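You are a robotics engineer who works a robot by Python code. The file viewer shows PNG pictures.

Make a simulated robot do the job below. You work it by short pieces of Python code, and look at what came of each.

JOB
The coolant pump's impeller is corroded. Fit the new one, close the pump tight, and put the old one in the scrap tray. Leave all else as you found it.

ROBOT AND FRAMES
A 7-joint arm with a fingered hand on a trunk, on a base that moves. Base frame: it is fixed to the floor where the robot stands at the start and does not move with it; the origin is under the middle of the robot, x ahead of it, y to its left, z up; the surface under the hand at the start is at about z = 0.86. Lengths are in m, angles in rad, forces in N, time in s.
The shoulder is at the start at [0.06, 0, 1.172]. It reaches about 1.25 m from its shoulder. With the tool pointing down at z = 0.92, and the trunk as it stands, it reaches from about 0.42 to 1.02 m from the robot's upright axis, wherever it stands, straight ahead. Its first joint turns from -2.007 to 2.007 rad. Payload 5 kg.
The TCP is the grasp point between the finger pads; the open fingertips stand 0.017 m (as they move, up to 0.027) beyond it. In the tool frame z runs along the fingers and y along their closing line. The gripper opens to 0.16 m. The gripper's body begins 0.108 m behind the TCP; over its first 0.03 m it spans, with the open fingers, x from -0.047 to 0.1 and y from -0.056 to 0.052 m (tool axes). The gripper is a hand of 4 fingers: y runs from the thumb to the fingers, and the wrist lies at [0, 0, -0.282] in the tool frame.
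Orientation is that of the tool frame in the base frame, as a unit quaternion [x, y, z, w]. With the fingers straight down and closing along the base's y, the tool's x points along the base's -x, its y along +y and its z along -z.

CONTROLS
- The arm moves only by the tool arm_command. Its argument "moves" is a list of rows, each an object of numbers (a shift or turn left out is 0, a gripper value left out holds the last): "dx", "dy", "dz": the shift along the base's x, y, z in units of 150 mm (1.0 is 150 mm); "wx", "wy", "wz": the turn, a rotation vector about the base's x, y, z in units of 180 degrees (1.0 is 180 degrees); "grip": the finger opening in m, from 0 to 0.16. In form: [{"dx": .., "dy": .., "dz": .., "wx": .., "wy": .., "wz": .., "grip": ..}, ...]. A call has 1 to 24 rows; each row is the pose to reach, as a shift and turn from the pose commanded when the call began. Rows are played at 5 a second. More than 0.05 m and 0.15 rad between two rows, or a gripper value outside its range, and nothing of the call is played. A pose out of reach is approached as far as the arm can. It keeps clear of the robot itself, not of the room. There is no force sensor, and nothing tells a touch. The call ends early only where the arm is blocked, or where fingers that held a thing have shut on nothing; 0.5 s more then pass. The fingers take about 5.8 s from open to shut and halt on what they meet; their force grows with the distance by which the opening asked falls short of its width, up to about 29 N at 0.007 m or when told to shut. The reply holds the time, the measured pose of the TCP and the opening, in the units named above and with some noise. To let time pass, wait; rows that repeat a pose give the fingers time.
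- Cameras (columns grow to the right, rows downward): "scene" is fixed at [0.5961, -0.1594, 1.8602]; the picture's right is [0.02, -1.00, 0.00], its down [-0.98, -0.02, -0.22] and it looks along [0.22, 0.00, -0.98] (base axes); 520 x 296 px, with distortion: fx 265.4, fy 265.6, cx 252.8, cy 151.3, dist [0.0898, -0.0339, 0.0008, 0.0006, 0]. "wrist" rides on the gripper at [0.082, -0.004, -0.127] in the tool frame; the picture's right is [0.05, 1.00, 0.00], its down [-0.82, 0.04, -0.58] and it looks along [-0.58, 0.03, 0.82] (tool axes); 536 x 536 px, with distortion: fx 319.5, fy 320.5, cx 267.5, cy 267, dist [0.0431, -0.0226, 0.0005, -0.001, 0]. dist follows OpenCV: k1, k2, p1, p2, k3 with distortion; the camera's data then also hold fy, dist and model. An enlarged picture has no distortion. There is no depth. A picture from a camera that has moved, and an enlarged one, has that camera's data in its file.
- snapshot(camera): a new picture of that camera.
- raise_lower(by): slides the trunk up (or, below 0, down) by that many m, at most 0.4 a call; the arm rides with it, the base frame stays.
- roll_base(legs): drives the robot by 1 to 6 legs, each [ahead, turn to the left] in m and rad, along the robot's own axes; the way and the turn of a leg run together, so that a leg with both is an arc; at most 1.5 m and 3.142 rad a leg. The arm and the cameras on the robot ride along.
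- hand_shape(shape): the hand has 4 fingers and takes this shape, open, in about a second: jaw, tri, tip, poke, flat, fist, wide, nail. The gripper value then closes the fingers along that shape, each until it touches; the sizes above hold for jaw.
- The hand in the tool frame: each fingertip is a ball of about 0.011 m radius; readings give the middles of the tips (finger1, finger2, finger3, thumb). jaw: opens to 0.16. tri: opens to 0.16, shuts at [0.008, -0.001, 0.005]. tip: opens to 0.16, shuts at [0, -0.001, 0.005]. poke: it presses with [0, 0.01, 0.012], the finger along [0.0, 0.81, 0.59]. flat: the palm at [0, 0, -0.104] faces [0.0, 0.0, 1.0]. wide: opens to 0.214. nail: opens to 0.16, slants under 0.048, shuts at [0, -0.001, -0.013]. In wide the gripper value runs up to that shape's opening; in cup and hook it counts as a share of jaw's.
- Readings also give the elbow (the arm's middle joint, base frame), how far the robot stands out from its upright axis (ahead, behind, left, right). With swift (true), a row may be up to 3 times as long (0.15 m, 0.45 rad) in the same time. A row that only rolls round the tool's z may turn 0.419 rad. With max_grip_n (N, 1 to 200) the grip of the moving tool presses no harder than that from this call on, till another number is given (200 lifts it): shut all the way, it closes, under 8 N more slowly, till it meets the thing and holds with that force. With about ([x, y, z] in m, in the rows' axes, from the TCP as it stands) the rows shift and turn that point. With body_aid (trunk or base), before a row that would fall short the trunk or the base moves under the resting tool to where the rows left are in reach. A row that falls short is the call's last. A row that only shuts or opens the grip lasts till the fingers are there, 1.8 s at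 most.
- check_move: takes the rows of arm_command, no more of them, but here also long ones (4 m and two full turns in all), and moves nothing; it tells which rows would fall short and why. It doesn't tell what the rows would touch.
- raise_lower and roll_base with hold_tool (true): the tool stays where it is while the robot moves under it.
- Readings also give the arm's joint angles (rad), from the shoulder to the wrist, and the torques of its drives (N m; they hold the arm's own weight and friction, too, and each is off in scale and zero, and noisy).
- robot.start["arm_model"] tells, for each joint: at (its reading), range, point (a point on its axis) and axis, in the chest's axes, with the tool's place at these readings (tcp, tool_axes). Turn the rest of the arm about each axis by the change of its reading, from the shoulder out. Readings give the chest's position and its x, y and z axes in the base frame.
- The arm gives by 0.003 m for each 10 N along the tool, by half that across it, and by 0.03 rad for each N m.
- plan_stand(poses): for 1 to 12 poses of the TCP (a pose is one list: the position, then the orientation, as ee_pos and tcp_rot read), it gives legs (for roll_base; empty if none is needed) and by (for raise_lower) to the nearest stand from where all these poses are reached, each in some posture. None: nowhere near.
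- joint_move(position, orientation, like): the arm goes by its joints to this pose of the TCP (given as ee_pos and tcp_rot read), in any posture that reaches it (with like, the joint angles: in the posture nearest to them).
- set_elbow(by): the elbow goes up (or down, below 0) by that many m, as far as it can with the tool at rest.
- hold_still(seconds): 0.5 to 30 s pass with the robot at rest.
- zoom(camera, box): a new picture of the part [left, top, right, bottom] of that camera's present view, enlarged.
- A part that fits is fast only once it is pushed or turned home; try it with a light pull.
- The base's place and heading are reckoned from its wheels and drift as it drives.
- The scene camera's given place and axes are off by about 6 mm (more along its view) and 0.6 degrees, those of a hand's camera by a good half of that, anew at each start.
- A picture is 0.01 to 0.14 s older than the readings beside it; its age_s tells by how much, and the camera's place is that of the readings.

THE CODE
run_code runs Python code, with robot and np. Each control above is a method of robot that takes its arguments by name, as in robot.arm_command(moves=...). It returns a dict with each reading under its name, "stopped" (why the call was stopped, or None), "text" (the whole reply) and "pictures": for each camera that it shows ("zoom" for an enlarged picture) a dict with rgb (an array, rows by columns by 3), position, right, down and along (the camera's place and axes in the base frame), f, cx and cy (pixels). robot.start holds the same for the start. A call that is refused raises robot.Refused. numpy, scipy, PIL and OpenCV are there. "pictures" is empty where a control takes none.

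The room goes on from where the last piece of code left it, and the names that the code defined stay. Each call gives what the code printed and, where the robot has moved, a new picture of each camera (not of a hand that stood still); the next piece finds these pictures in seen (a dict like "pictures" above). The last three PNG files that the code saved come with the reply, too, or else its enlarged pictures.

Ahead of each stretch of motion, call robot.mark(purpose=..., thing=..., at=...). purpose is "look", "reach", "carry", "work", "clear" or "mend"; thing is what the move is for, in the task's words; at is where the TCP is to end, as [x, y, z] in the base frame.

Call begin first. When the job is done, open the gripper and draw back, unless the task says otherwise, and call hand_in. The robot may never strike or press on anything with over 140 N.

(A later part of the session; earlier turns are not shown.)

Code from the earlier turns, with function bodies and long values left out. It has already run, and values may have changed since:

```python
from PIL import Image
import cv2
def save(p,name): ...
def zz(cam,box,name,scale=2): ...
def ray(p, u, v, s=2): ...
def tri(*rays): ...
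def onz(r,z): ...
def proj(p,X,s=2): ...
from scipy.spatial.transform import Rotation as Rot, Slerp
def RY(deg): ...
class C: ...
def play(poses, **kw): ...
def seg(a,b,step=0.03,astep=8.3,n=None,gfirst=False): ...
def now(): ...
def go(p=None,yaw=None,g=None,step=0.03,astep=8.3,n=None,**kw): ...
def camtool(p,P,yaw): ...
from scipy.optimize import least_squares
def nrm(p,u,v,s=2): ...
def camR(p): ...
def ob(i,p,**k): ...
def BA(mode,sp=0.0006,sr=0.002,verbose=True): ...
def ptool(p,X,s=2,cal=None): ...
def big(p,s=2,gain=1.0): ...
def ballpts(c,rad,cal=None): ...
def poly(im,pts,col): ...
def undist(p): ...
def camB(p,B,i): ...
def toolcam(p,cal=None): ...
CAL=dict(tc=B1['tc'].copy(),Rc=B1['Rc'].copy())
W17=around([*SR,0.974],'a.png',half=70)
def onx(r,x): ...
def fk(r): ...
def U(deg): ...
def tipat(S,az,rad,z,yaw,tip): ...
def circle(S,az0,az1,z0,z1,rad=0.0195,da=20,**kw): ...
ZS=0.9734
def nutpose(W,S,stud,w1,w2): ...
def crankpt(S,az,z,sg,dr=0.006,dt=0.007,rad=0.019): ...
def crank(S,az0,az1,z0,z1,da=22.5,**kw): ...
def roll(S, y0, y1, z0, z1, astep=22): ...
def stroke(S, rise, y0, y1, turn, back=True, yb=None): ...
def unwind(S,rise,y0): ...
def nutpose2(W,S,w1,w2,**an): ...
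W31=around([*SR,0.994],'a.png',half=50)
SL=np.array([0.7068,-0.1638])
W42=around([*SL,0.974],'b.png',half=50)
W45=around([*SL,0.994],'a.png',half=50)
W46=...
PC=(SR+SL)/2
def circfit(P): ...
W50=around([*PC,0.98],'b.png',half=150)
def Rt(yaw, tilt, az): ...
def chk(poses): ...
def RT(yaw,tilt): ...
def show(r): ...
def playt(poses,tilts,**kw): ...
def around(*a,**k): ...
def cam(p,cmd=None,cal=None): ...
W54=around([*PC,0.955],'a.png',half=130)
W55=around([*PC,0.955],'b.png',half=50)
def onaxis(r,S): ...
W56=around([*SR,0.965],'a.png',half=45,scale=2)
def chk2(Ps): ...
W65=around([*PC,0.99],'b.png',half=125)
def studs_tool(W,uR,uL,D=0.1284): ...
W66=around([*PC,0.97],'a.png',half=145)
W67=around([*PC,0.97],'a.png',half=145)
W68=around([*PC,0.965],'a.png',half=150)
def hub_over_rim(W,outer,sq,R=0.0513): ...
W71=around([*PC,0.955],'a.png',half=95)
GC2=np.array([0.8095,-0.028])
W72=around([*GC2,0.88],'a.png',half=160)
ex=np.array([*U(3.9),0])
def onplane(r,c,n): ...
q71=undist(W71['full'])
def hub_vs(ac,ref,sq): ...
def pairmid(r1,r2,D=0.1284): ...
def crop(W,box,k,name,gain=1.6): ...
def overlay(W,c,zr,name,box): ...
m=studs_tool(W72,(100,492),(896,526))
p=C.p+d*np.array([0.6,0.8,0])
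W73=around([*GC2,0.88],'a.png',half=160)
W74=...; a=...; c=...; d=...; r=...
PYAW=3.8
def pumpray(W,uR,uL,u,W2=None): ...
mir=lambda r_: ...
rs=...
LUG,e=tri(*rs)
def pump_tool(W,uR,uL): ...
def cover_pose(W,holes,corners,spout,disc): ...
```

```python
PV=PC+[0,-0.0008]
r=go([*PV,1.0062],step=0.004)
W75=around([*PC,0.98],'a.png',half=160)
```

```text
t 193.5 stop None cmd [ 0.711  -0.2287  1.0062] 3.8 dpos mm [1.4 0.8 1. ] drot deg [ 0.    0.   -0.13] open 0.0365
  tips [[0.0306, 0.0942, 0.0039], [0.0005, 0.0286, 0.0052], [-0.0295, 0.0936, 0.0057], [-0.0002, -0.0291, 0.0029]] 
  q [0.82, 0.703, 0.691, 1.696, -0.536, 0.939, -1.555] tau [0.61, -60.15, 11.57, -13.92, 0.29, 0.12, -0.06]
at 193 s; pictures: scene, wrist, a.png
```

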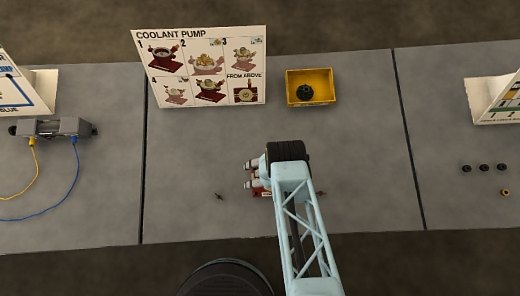

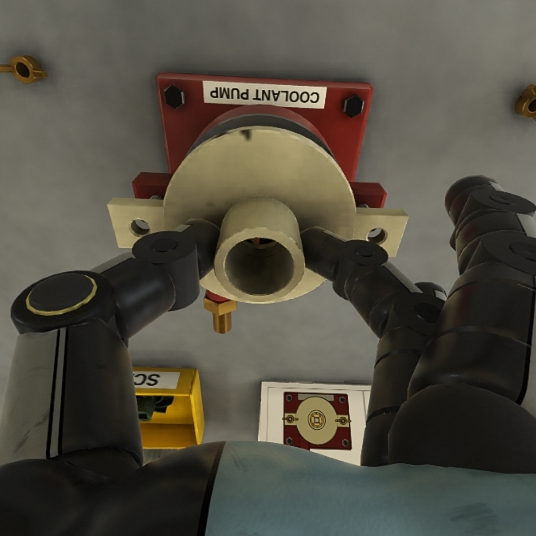

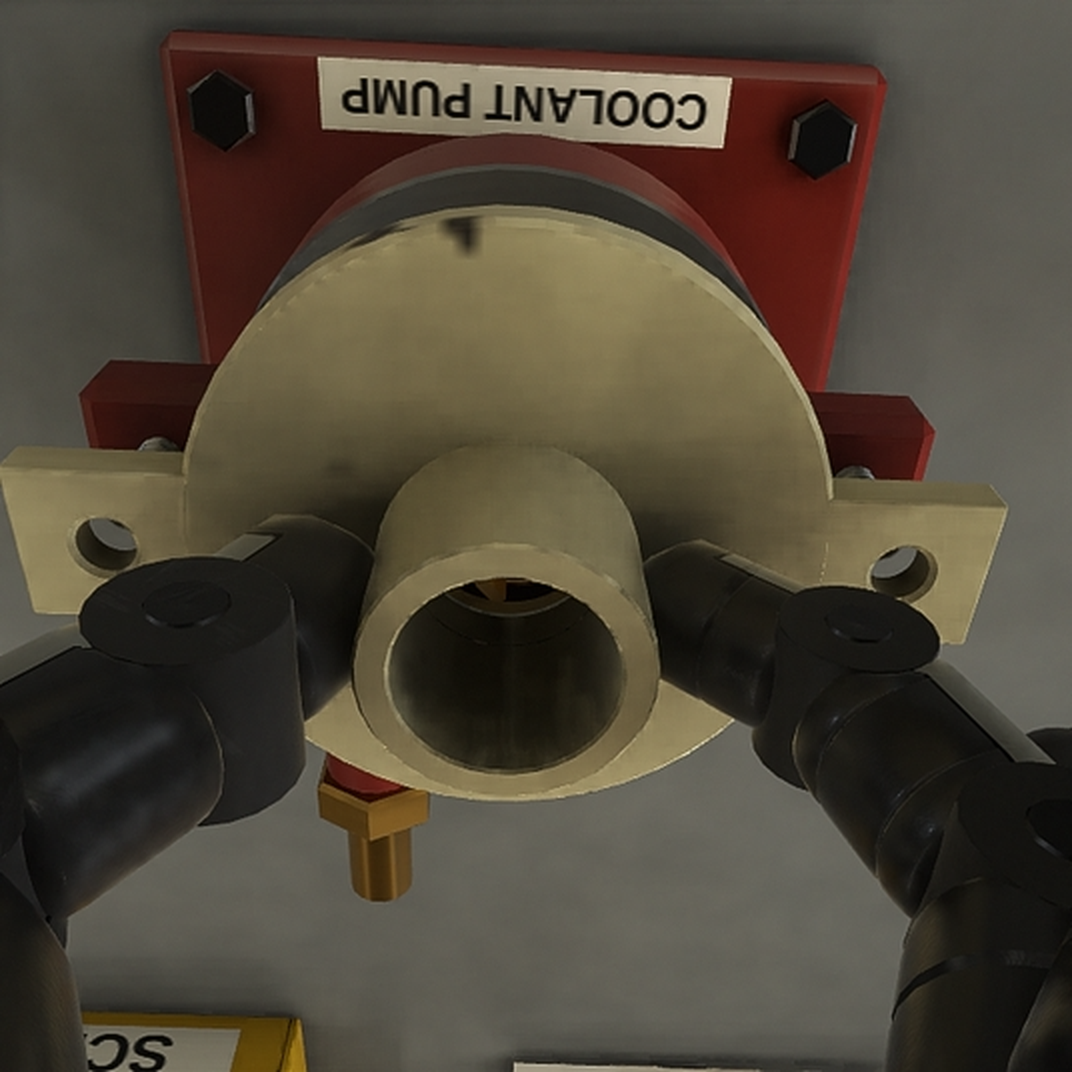

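```python
m1=pump_tool(W75,(80,395),(935,432));m2=studs_tool(W75,(106,546),(903,574))
if np.linalg.norm((m1-m2)[:2])<0.0014:
    r=go([*PV,0.997],step=0.002)
    W76=around([*PC,0.975],'a.png',half=160)
```

```text
studs mid (tool) [-0.0001  0.0006  0.033 ] angle 89.815533026333 expected z 0.03279999999999994
pair mid (tool) [-0.0003  0.0009  0.0222] angle 89.51326074966137
t 194.6 stop None cmd [ 0.711  -0.2287  0.997 ] 3.8 dpos mm [1.2 0.1 0.2] drot deg [ 0.    0.   -0.13] open 0.0365
  tips [[0.0306, 0.0942, 0.0039], [0.0005, 0.0286, 0.0052], [-0.0295, 0.0936, 0.0057], [-0.0002, -0.0291, 0.0029]] 
  q [0.815, 0.716, 0.682, 1.7, -0.545, 0.927, -1.55] tau [-0.22, -61.27, 11.4, -13.85, 0.0, 0.05, -0.13]
at 195 s; pictures: scene, wrist, a.png
```

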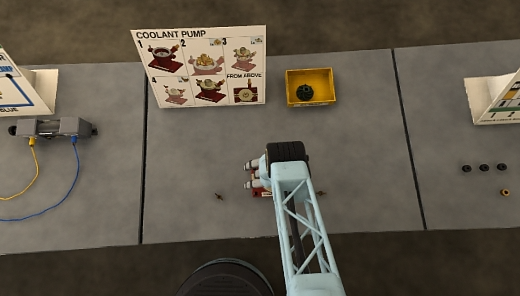

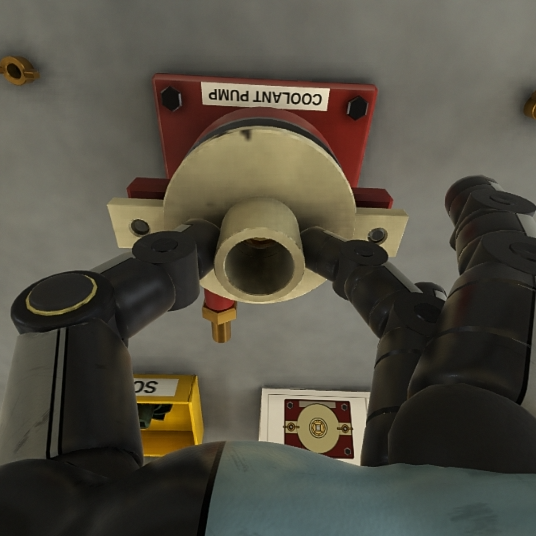

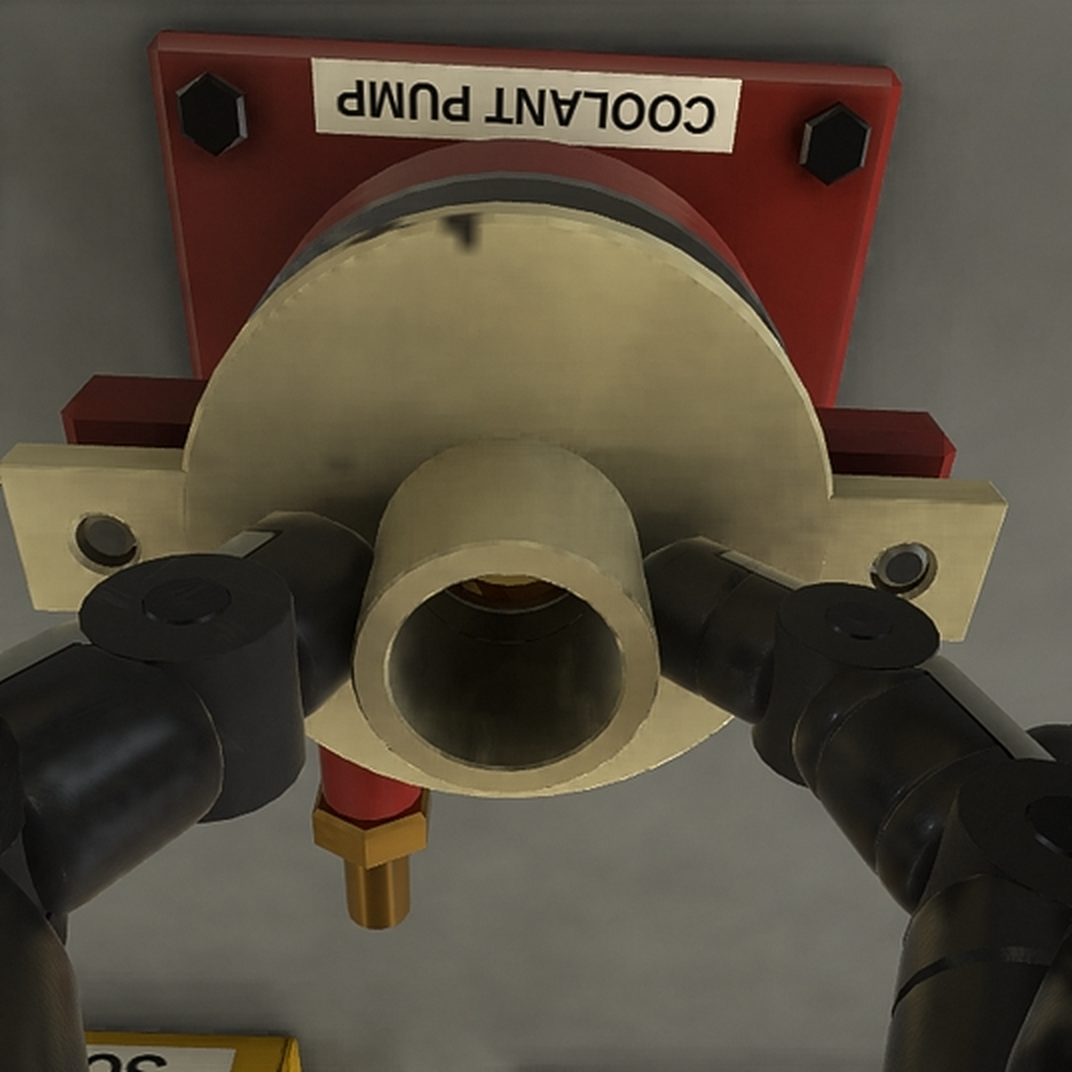

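```python
r=go([*PV,0.9795],step=0.004)
W77=around([*PC,0.965],'a.png',half=160)
robot.mark(purpose='clear',thing='pump cover',at=[*PV,1.025])
g=0.054;P=lambda z:np.array([*PV,z])
r=play([(P(0.9825),3.8,C.g),(P(0.9825),3.8,g),(P(0.987),3.8,g),(P(1.003),3.8,g),(P(1.022),3.8,g)])
W78=around([*PC,0.965],'b.png',half=135)
NL=np.array([0.6442,-0.030]);g=0.028
robot.mark(purpose='reach',thing='left wing nut',at=[*NL,0.877])
a=([0.70,-0.195,1.032],10,g);b=([0.665,-0.09,1.02],36,g);c=([0.647,-0.036,0.97],50,g);d=([*NL,0.90],50,g)
r=play(seg(now(),a,0.036,gfirst=True)+seg(a,b,0.036)+seg(b,c,0.036)+seg(c,d,0.024),max_grip_n=15)
W79=around([*NL,0.871],'c.png',half=50)
```

```text
t 195.8 stop None cmd [ 0.711  -0.2287  0.9795] 3.8 dpos mm [0.6 0.6 3.3] drot deg [ 0.    0.   -0.13] open 0.0365
  tips [[0.0306, 0.0942, 0.0039], [-0.0001, 0.0281, 0.0052], [-0.0295, 0.0936, 0.0057], [-0.0002, -0.0291, 0.0029]] 
  q [0.808, 0.731, 0.668, 1.707, -0.557, 0.902, -1.543] tau [-0.02, -53.83, 10.31, -10.15, 0.14, 0.23, -0.34]
t 198.3 stop None cmd [ 0.711  -0.2287  1.022 ] 3.8 dpos mm [-2.5 -1.6  2. ] drot deg [ 0.    0.   -0.13] open 0.0555
  tips [[0.0296, 0.1248, -0.0149], [-0.0003, 0.0379, 0.006], [-0.0296, 0.1252, -0.0147], [-0.0008, -0.0398, 0.0039]] 
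  q [0.829, 0.681, 0.696, 1.693, -0.517, 0.958, -1.573] tau [-0.1, -52.03, 9.13, -11.77, 0.11, 0.15, -0.19]
t 201.1 stop None cmd [ 0.6442 -0.03    0.9   ] 50.0 dpos mm [ 0.4 -1.7  2.6] drot deg [ 0.36  0.04 -0.1 ] open 0.0275
  tips [[0.0301, 0.1224, -0.0139], [0.0001, 0.0238, 0.0059], [-0.0296, 0.1252, -0.0147], [-0.0002, -0.0257, 0.0038]] 
  q [0.661, 0.759, 0.773, 2.012, -0.817, 0.712, -1.808] tau [0.31, -47.41, 11.34, -7.05, 0.2, -0.12, -0.24]
at 201 s; pictures: scene, wrist, a.png, b.png, c.png
```

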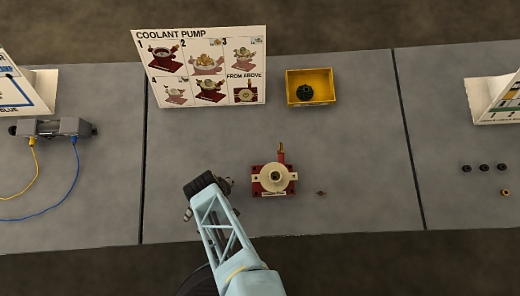

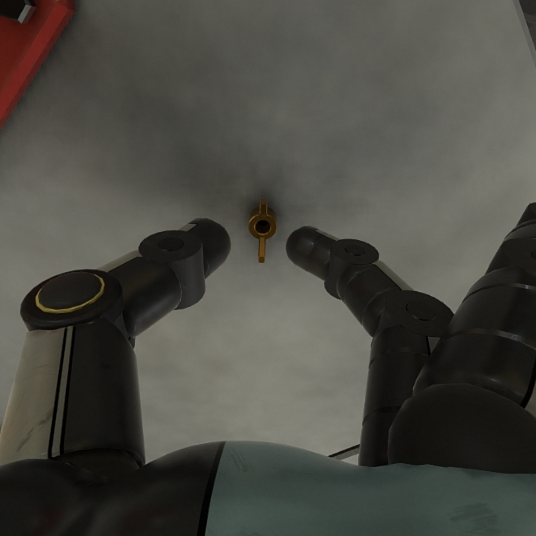

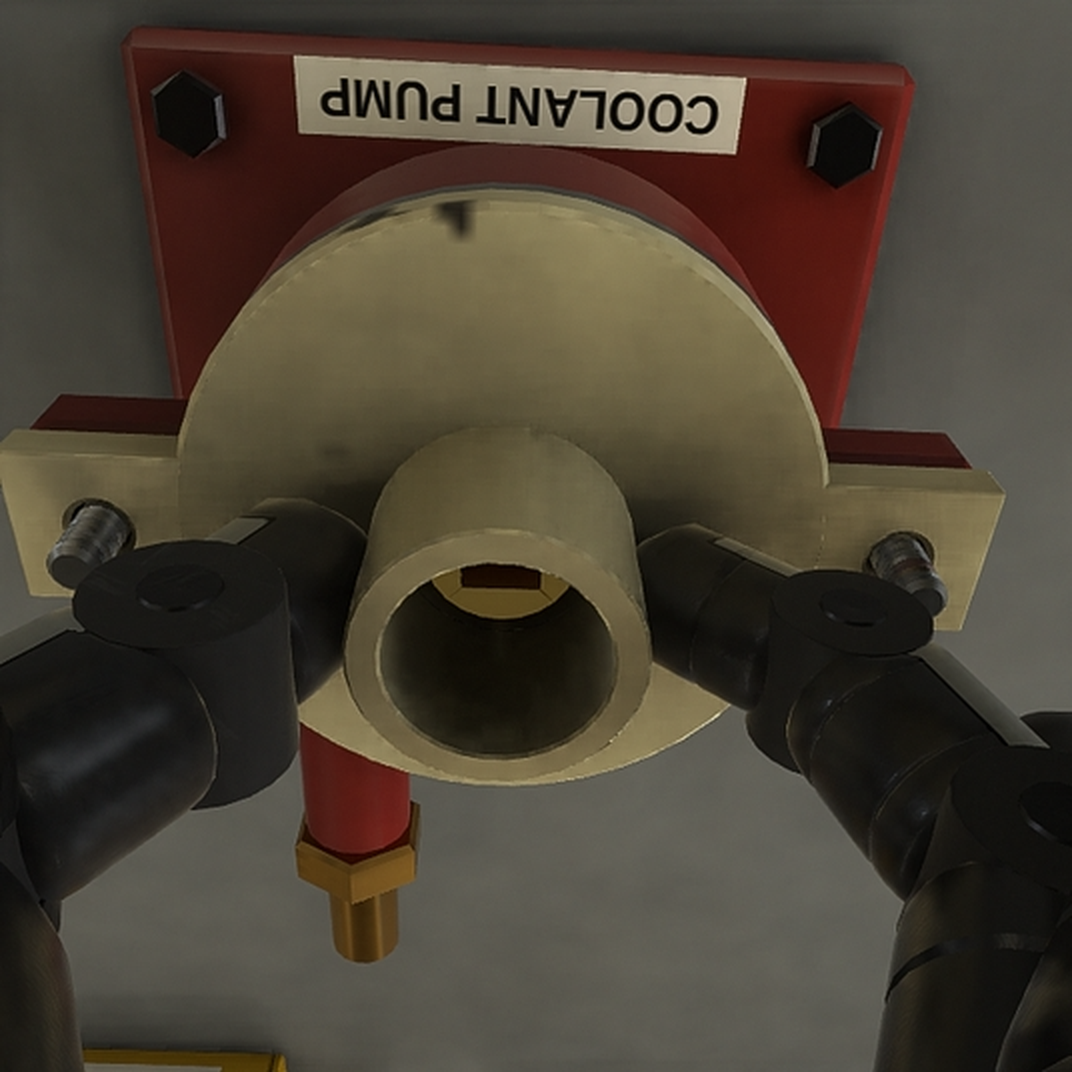

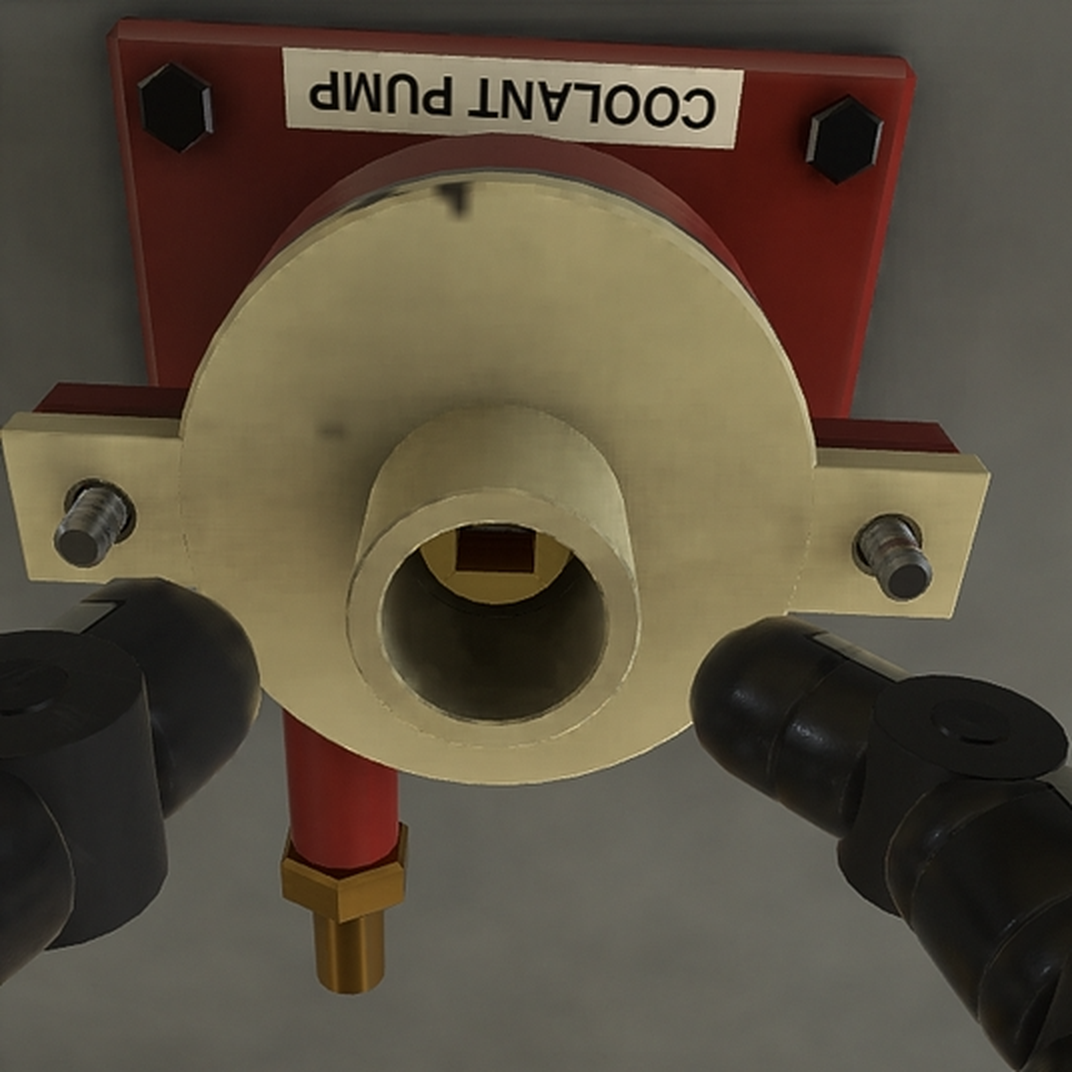

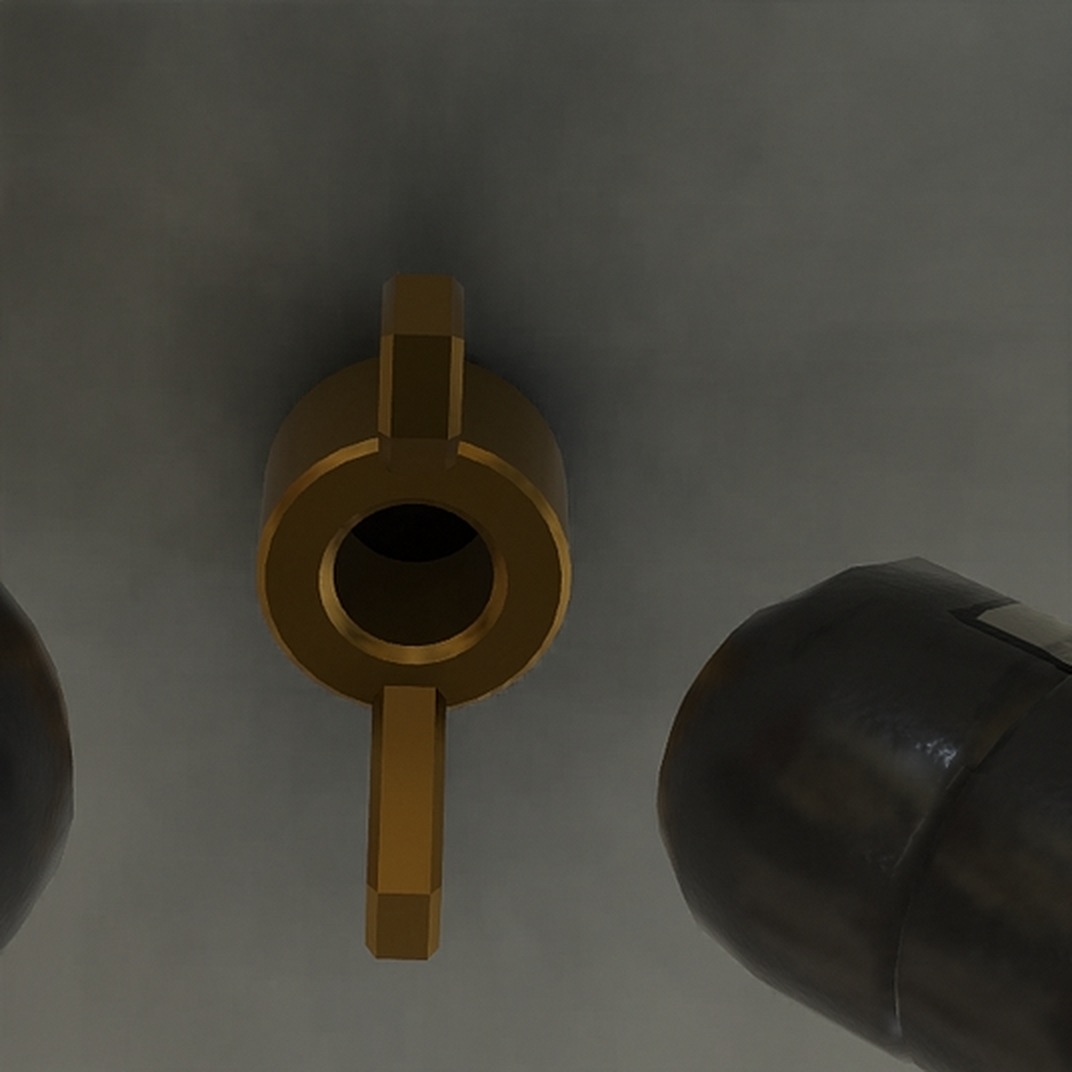

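```python
def nut_tool(W,un,uf,hub=None):
    t=toolcam(W);a=onz(ray(t,*un),0.03);b=onz(ray(t,*uf),0.03);k=0.0319/np.linalg.norm(a-b)
    a=CAL['tc']+(a-CAL['tc'])*k;b=CAL['tc']+(b-CAL['tc'])*k;m=(a+b)/2
    print('wing tops mid (tool)',m,'angle',round(np.degrees(np.arctan2(*(a-b)[1::-1])),1),'' if hub is None else ('hub',onz(ray(t,*hub),m[2]+0.0096)))
    return m
m=nut_tool(W79,(421,386),(403,926),(414,580));print('table',C.p[2]-m[2]-0.0203)
nut_tool(W46,(457,484),(436,908),(446,624));nut_tool(W45,(441,412),(409,1006),(417,611));nut_tool(W31,(446,417),(386,1014),(416,619))
d=RY(C.yaw).apply([m[0],m[1]+0.0003,0]);print(d)
p=np.array([*(NL+d[:2]*0.8),0.8765])
r=go(p,step=0.006)
W80=around([*NL,0.871],'a.png',half=50)
```

```text
wing tops mid (tool) [-0.003   0.0024  0.0232] angle -0.6 ('hub', array([-0.003 ,  0.0024,  0.0328]))
table 0.8565332331687445
wing tops mid (tool) [-0.0008  0.0007 -0.0053] angle 0.5 ('hub', array([-0.0008,  0.0005,  0.0043]))
wing tops mid (tool) [-0.0005  0.0013 -0.0051] angle 0.6 ('hub', array([-0.0006,  0.0008,  0.0045]))
wing tops mid (tool) [ 0.0005  0.0004 -0.0054] angle 3.0 ('hub', array([0.0004, 0.0003, 0.0042]))
[-0.0001  0.0041  0.    ]
t 202.3 stop None cmd [ 0.6441 -0.0267  0.8765] 50.0 dpos mm [1.6 0.8 2.4] drot deg [ 0.1   0.05 -0.1 ] open 0.0276
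  tips [[0.0301, 0.1224, -0.0139], [0.0001, 0.0238, 0.0059], [-0.0296, 0.1252, -0.0147], [-0.0002, -0.0257, 0.0038]] 
  q [0.623, 0.787, 0.733, 2.018, -0.853, 0.675, -1.768] tau [-0.69, -47.26, 9.36, -5.51, 0.3, -0.15, -0.12]
at 202 s; pictures: scene, wrist, a.png
```

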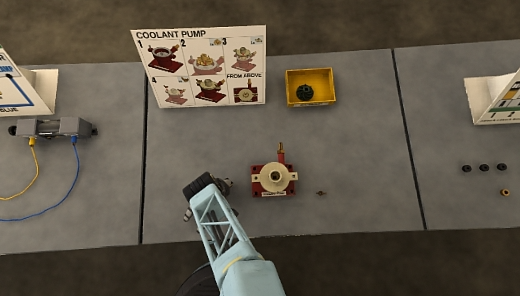

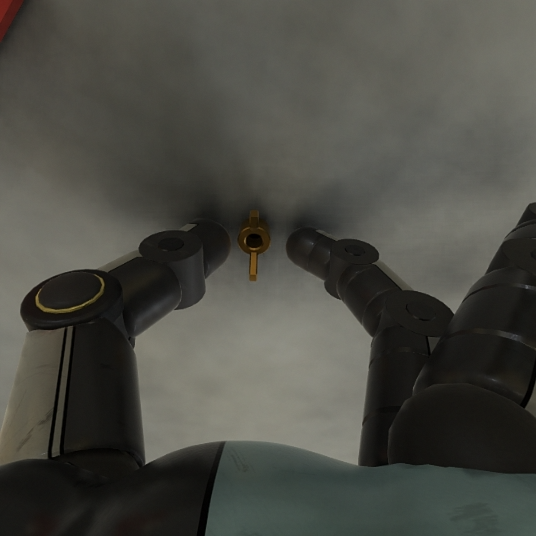

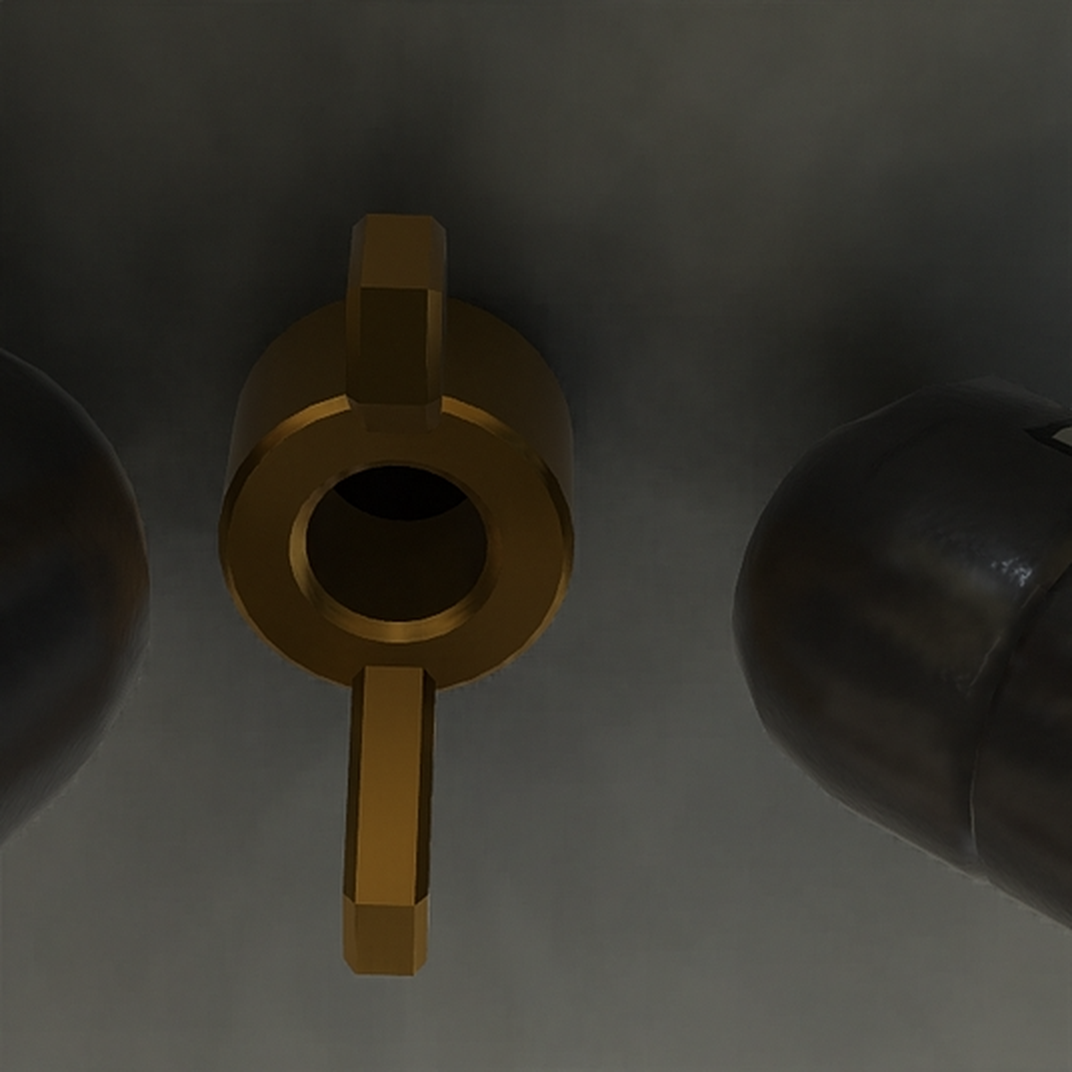

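```python
m=nut_tool(W80,(395,346),(385,939),(396,549));print('table',C.p[2]-m[2]-0.0203)
nut_tool(W17,(446,404),(436,828),(445,538));nut_tool(W42,(438,385),(379,976),(412,586))
```

```text
wing tops mid (tool) [ 0.001  -0.0018  0.0005] angle -0.5 ('hub', array([ 0.0011, -0.0019,  0.0101]))
table 0.8557465545982059
wing tops mid (tool) [ 0.0002  0.0008 -0.0021] angle -0.7 ('hub', array([0.001 , 0.0008, 0.0075]))
wing tops mid (tool) [ 0.0007 -0.     -0.0012] angle 3.1 ('hub', array([ 0.0007, -0.    ,  0.0084]))
at 202 s; pictures: none, as the robot has not moved
```

```python
p=C.p+RY(C.yaw).apply([0.0005,-0.0012,0.0028])
r=go(p,n=2)
W81=around([*NL,0.871],'a.png',half=50)
```

```text
t 203.0 stop None cmd [ 0.6447 -0.0279  0.8737] 50.0 dpos mm [1.9 1.5 4.7] drot deg [ 0.1  -0.21 -0.1 ] open 0.0289
  tips [[0.0301, 0.1224, -0.0139], [0.0005, 0.0252, 0.0052], [-0.0296, 0.1252, -0.0147], [-0.0002, -0.0257, 0.0038]] 
  q [0.621, 0.787, 0.73, 2.018, -0.857, 0.672, -1.766] tau [0.78, -42.88, 7.17, -6.2, 0.03, 0.3, -0.16]
at 203 s; pictures: scene, wrist, a.png
```

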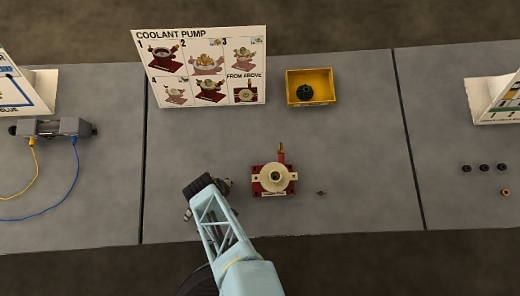

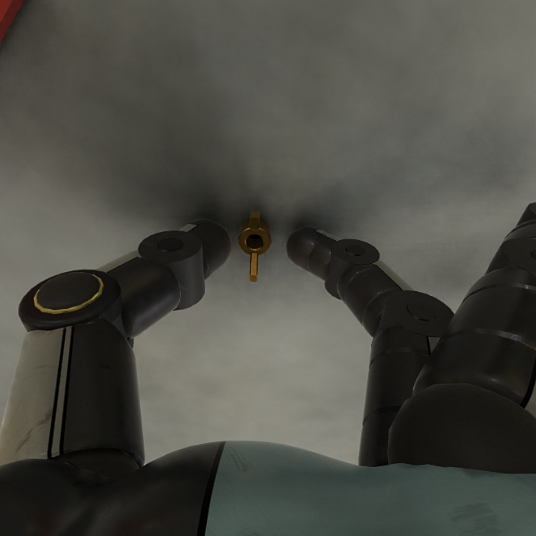

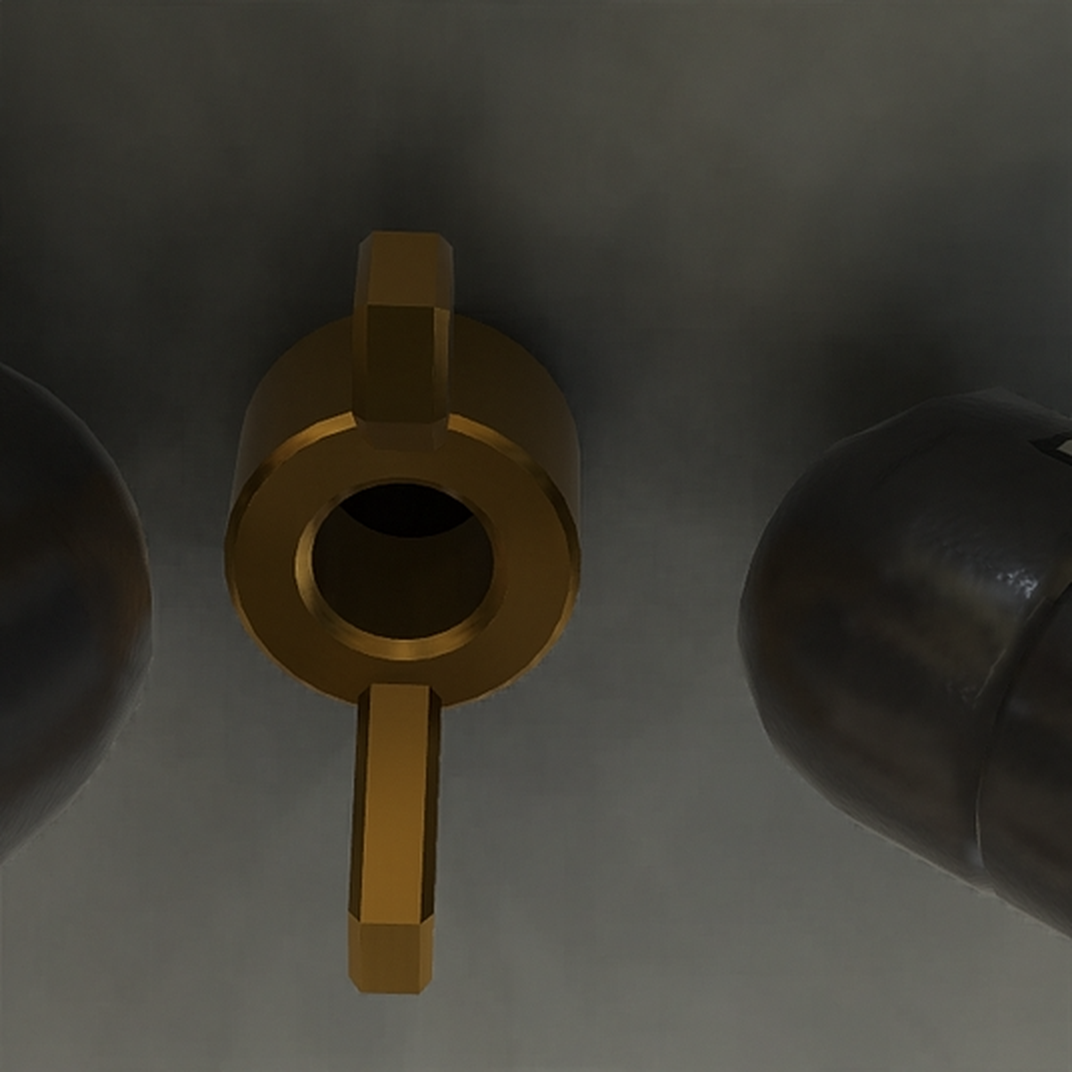

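```python
p=np.array([0.6448,-0.0288,0.8768])
r=play([(p,50,C.g),(p,50,0.008)],max_grip_n=5)
W82=around([*NL,0.871],'a.png',half=50)
robot.mark(purpose='carry',thing='left wing nut',at=[*SL,0.986])
r=go(p+[0,0,0.008],step=0.004)
W83=around([*NL,0.879],'b.png',half=50)
```

```text
t 204.7 stop None cmd [ 0.6448 -0.0288  0.8768] 50.0 dpos mm [0.8 0.8 1.5] drot deg [ 0.26 -0.01 -0.2 ] open 0.0134
  tips [[0.0299, 0.1144, -0.0052], [-0.0004, 0.0148, 0.0059], [-0.03, 0.1129, -0.0066], [0.0001, -0.0191, 0.0027]] 
  q [0.627, 0.787, 0.733, 2.018, -0.853, 0.674, -1.772] tau [0.31, -46.89, 10.84, -6.5, 0.31, 0.15, -0.34]
t 205.6 stop None cmd [ 0.6448 -0.0288  0.8848] 50.0 dpos mm [-0.2  0.   2.5] drot deg [ 0.36  0.04 -0.2 ] open 0.0076
  tips [[0.03, 0.1061, -0.0009], [0.0, 0.0077, 0.004], [-0.0306, 0.1017, 0.0023], [-0.0004, -0.0145, 0.0029]] 
  q [0.635, 0.775, 0.745, 2.018, -0.838, 0.686, -1.784] tau [0.81, -48.62, 10.94, -7.81, 0.2, 0.17, -0.3]
at 206 s; pictures: scene, wrist, a.png, b.png
```

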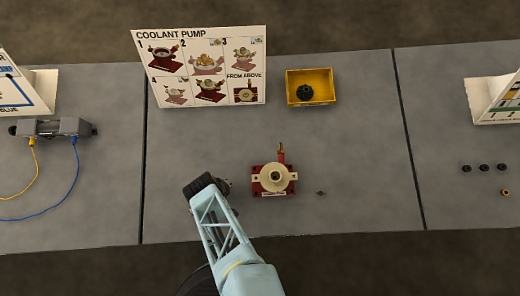

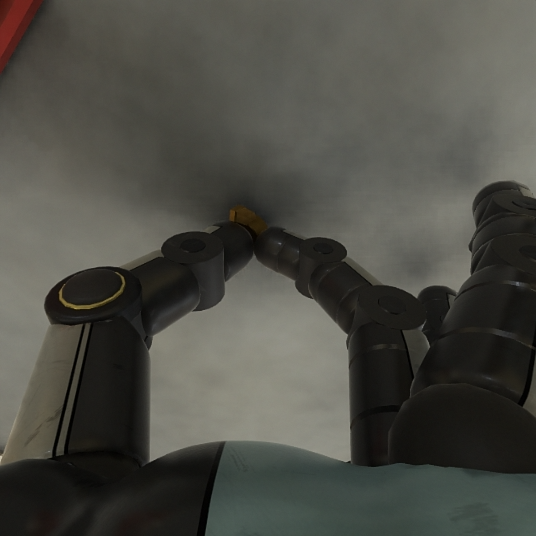

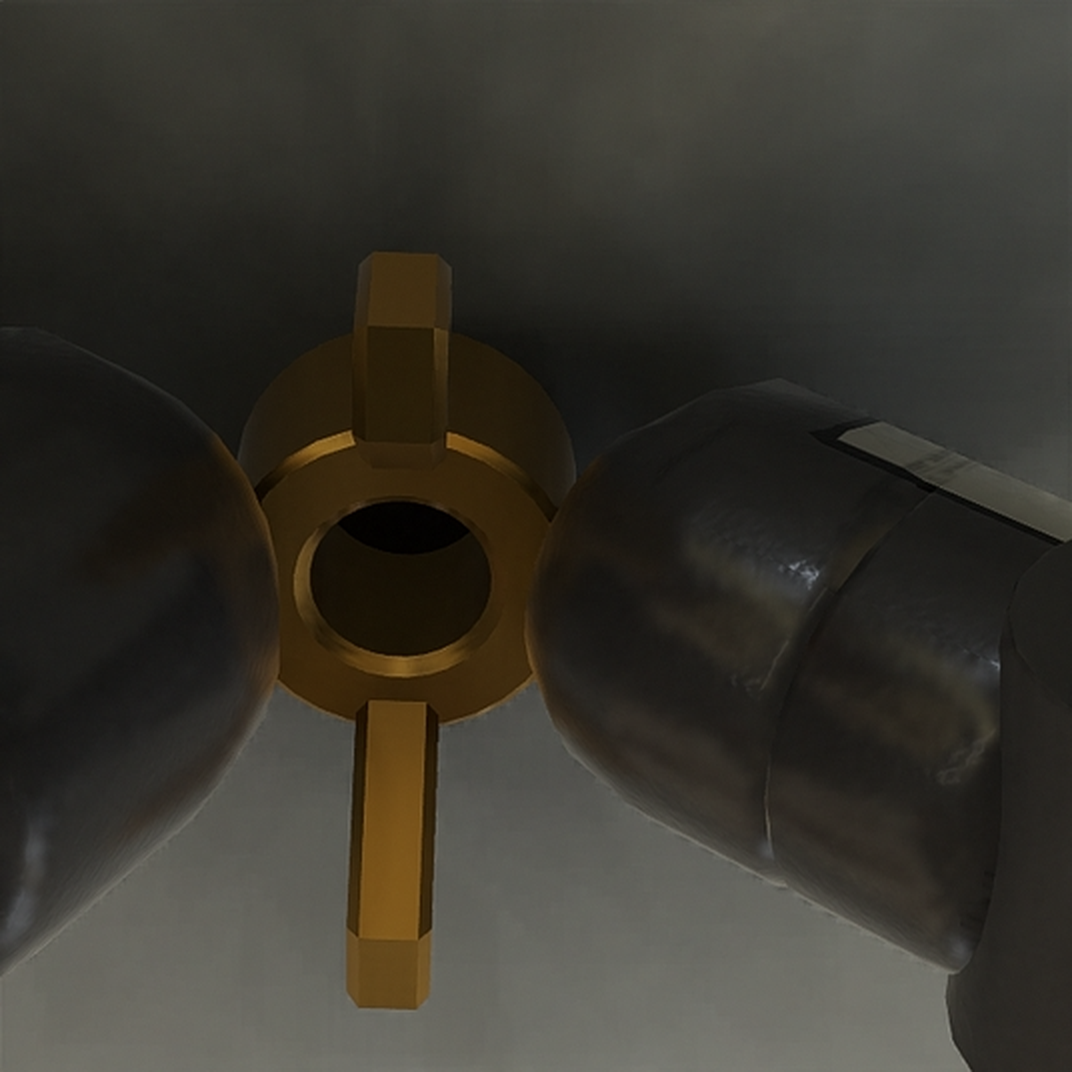

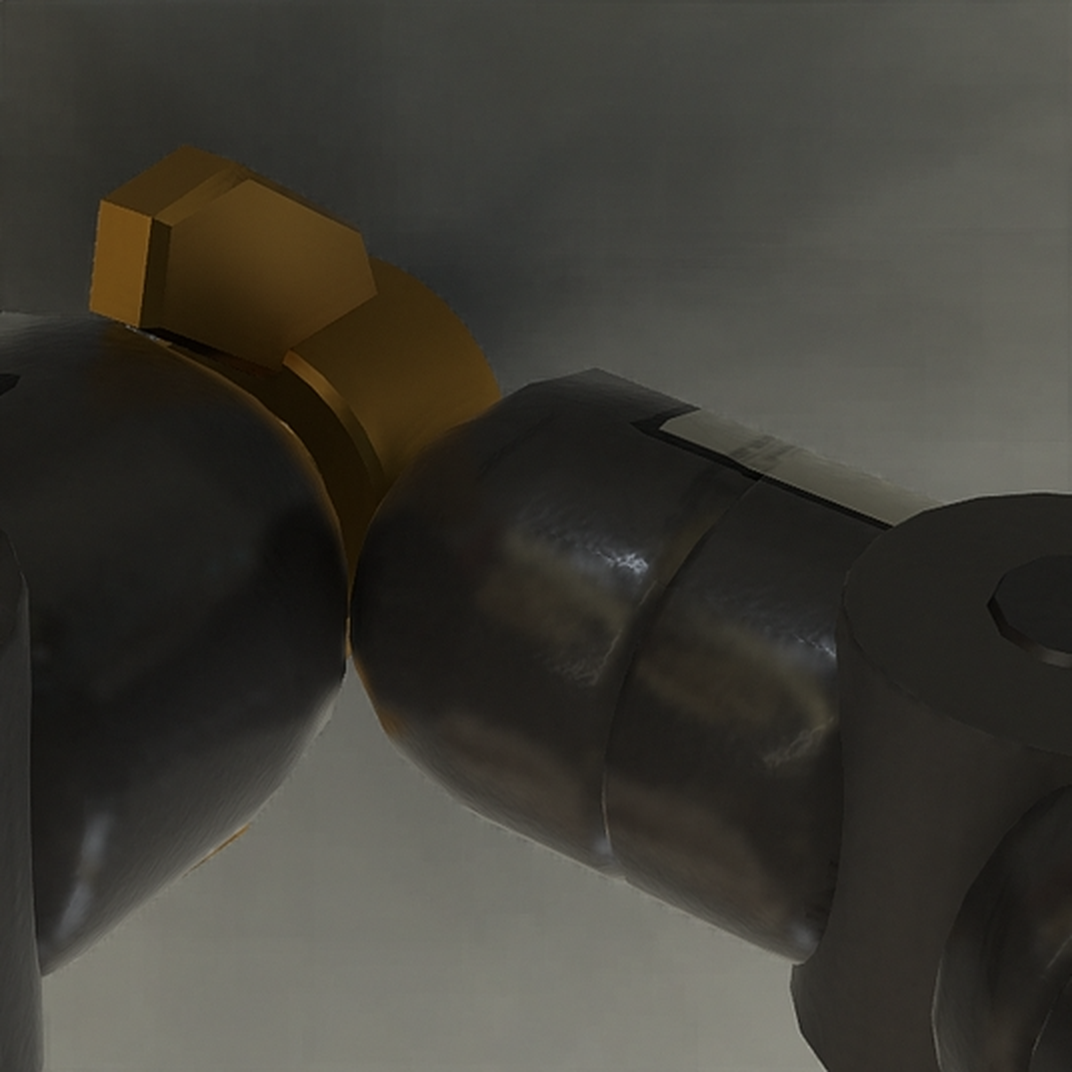

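```python
def nut_pnp(W,pairs,x0):
    t=toolcam(W)
    def res(x):
        Rm=Rot.from_rotvec(x[3:]).as_matrix()
        return np.concatenate([proj(t,x[:3]+Rm@(np.array(P)*[1,1,-1]/1000))-u for u,P in pairs])
    s=least_squares(res,x0,x_scale=1e-3);x=s.x;Rm=Rot.from_rotvec(x[3:]).as_matrix()
    print('bottom centre (tool)',x[:3],'rot deg',np.degrees(x[3:]),'up',-Rm[:,2],'rms',np.sqrt(np.mean(s.fun**2)));return x
x=nut_pnp(W83,[((100,200),(18.3,-1.4,19.7)),((152,218),(18.3,1.4,19.7)),((89,311),(13.4,-1.4,20.5)),((141,328),(13.4,1.4,20.5)),((187,145),(18.9,-1.4,13.3)),((240,165),(18.9,1.4,13.3)),((249,180),(18.3,2,13.4)),((362,234),(12.1,2,4.4)),((377,293),(8.3,2,2.9)),((289,349),(8.2,2,10.1))],[0,0,0.024,-0.5,0,0])
W84=around([*NL,0.872],'a.png',half=70)
```

```text
bottom centre (tool) [ 0.0002 -0.0014  0.0243] rot deg [-33.8787  -0.0274   0.1922] up [ 0.0014 -0.5574 -0.8302] rms 1.9182972308060267
at 206 s; pictures: a.png
```

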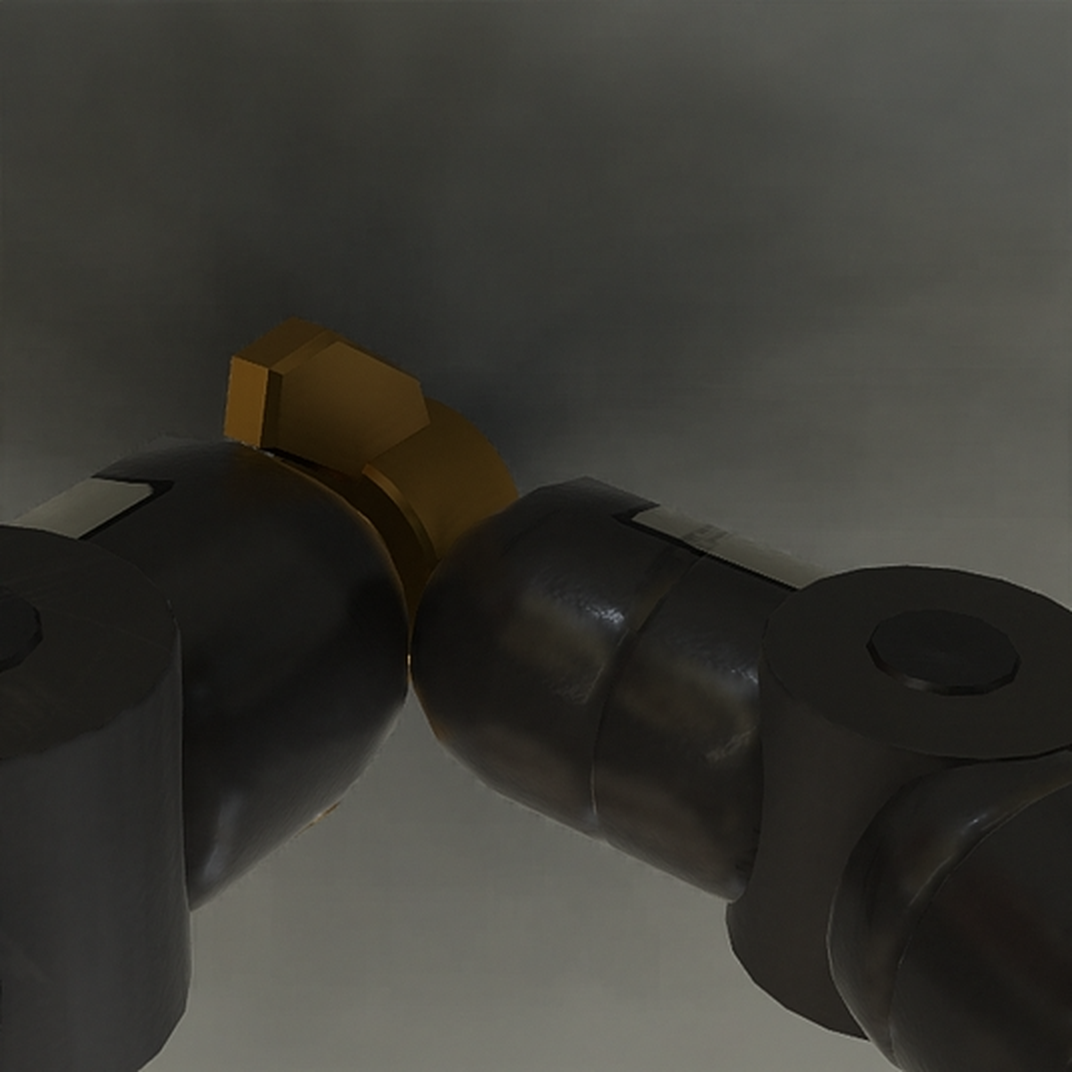

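```python
robot.mark(purpose='mend',thing='left wing nut: let it stand up and grip across the wings',at=[0.6448,-0.0288,0.879])
ey=RY(50).apply([0,1,0]);p=C.p.copy();g=0.026
r=play([(p+ey*0.002*k+[0,0,0.0005*k],50,g) for k in (1,2,3,4)]+[(p+ey*0.006+[0,0,0.012],50,g),(p+[0,0,0.024],48,0.05)],max_grip_n=10)
W85=around([*NL,0.872],'a.png',half=70)
```

```text
t 207.3 stop None cmd [ 0.6448 -0.0288  0.9088] 48.0 dpos mm [2.3 2.1 2.8] drot deg [ 0.2  -0.16  0.31] open 0.0478
  tips [[0.0303, 0.1217, -0.0131], [-0.0005, 0.0344, 0.0059], [-0.0302, 0.1249, -0.0154], [0.0007, -0.0361, 0.004]] 
  q [0.654, 0.738, 0.775, 2.012, -0.792, 0.717, -1.789] tau [0.45, -47.94, 11.7, -7.55, 0.18, 0.17, -0.17]
at 207 s; pictures: scene, wrist, a.png
```

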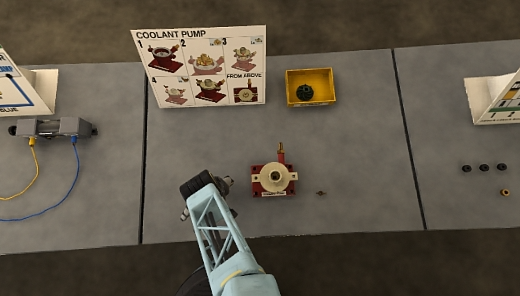

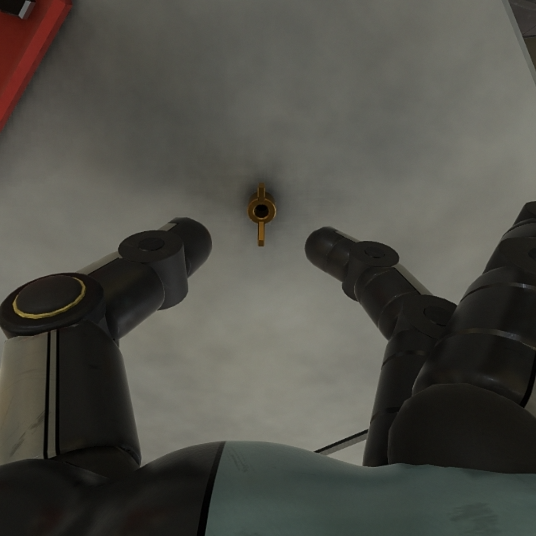

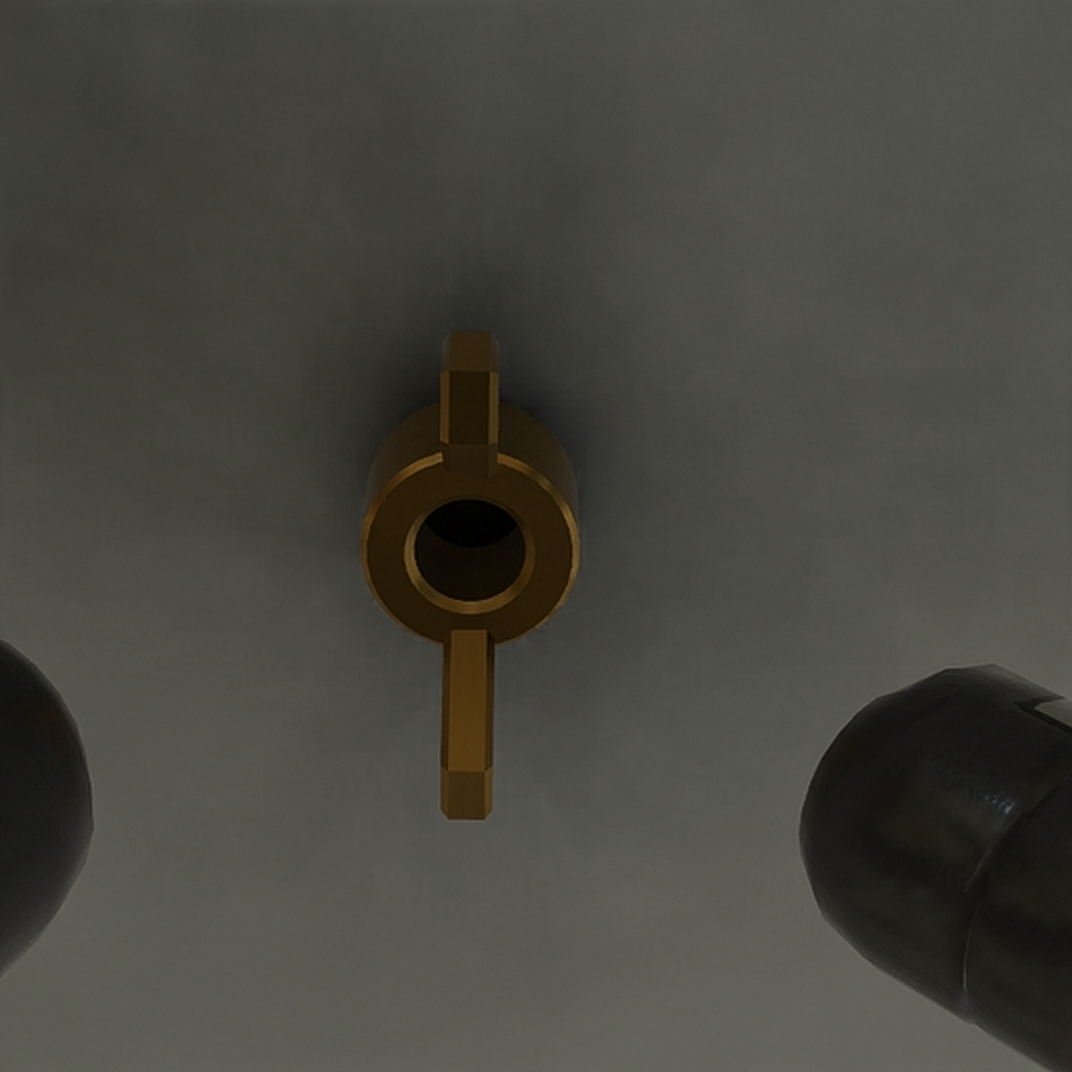

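```python
m=nut_tool(W85,(469,408),(466,795),(470,554));X=C.p+RY(C.yaw).apply(m);print(X)
NL=np.array([0.6442,-0.0292]);g=0.05
a=([*NL,0.901],-40,g)
r=play(seg(now(),a,gfirst=True)+seg(a,([*NL,0.8805],-40,g),0.006))
W86=around([*NL,0.874],'a.png',half=70)
```

```text
wing tops mid (tool) [0.0016 0.0013 0.0337] angle -1.7 ('hub', array([0.0017, 0.0014, 0.0433]))
[ 0.6427 -0.0291  0.8751]
t 210.5 stop None cmd [ 0.6442 -0.0292  0.8805] -40.0 dpos mm [1.  0.4 0.8] drot deg [ 0.28 -0.23  0.23] open 0.0498
  tips [[0.0303, 0.1217, -0.0131], [-0.0005, 0.0344, 0.0059], [-0.0302, 0.1249, -0.0154], [-0.0002, -0.0385, 0.0039]] 
  q [0.358, 0.667, 0.379, 2.021, -0.459, 0.534, -0.529] tau [0.04, -51.03, 5.48, -7.35, -0.05, -0.03, -0.19]
at 211 s; pictures: scene, wrist, a.png
```

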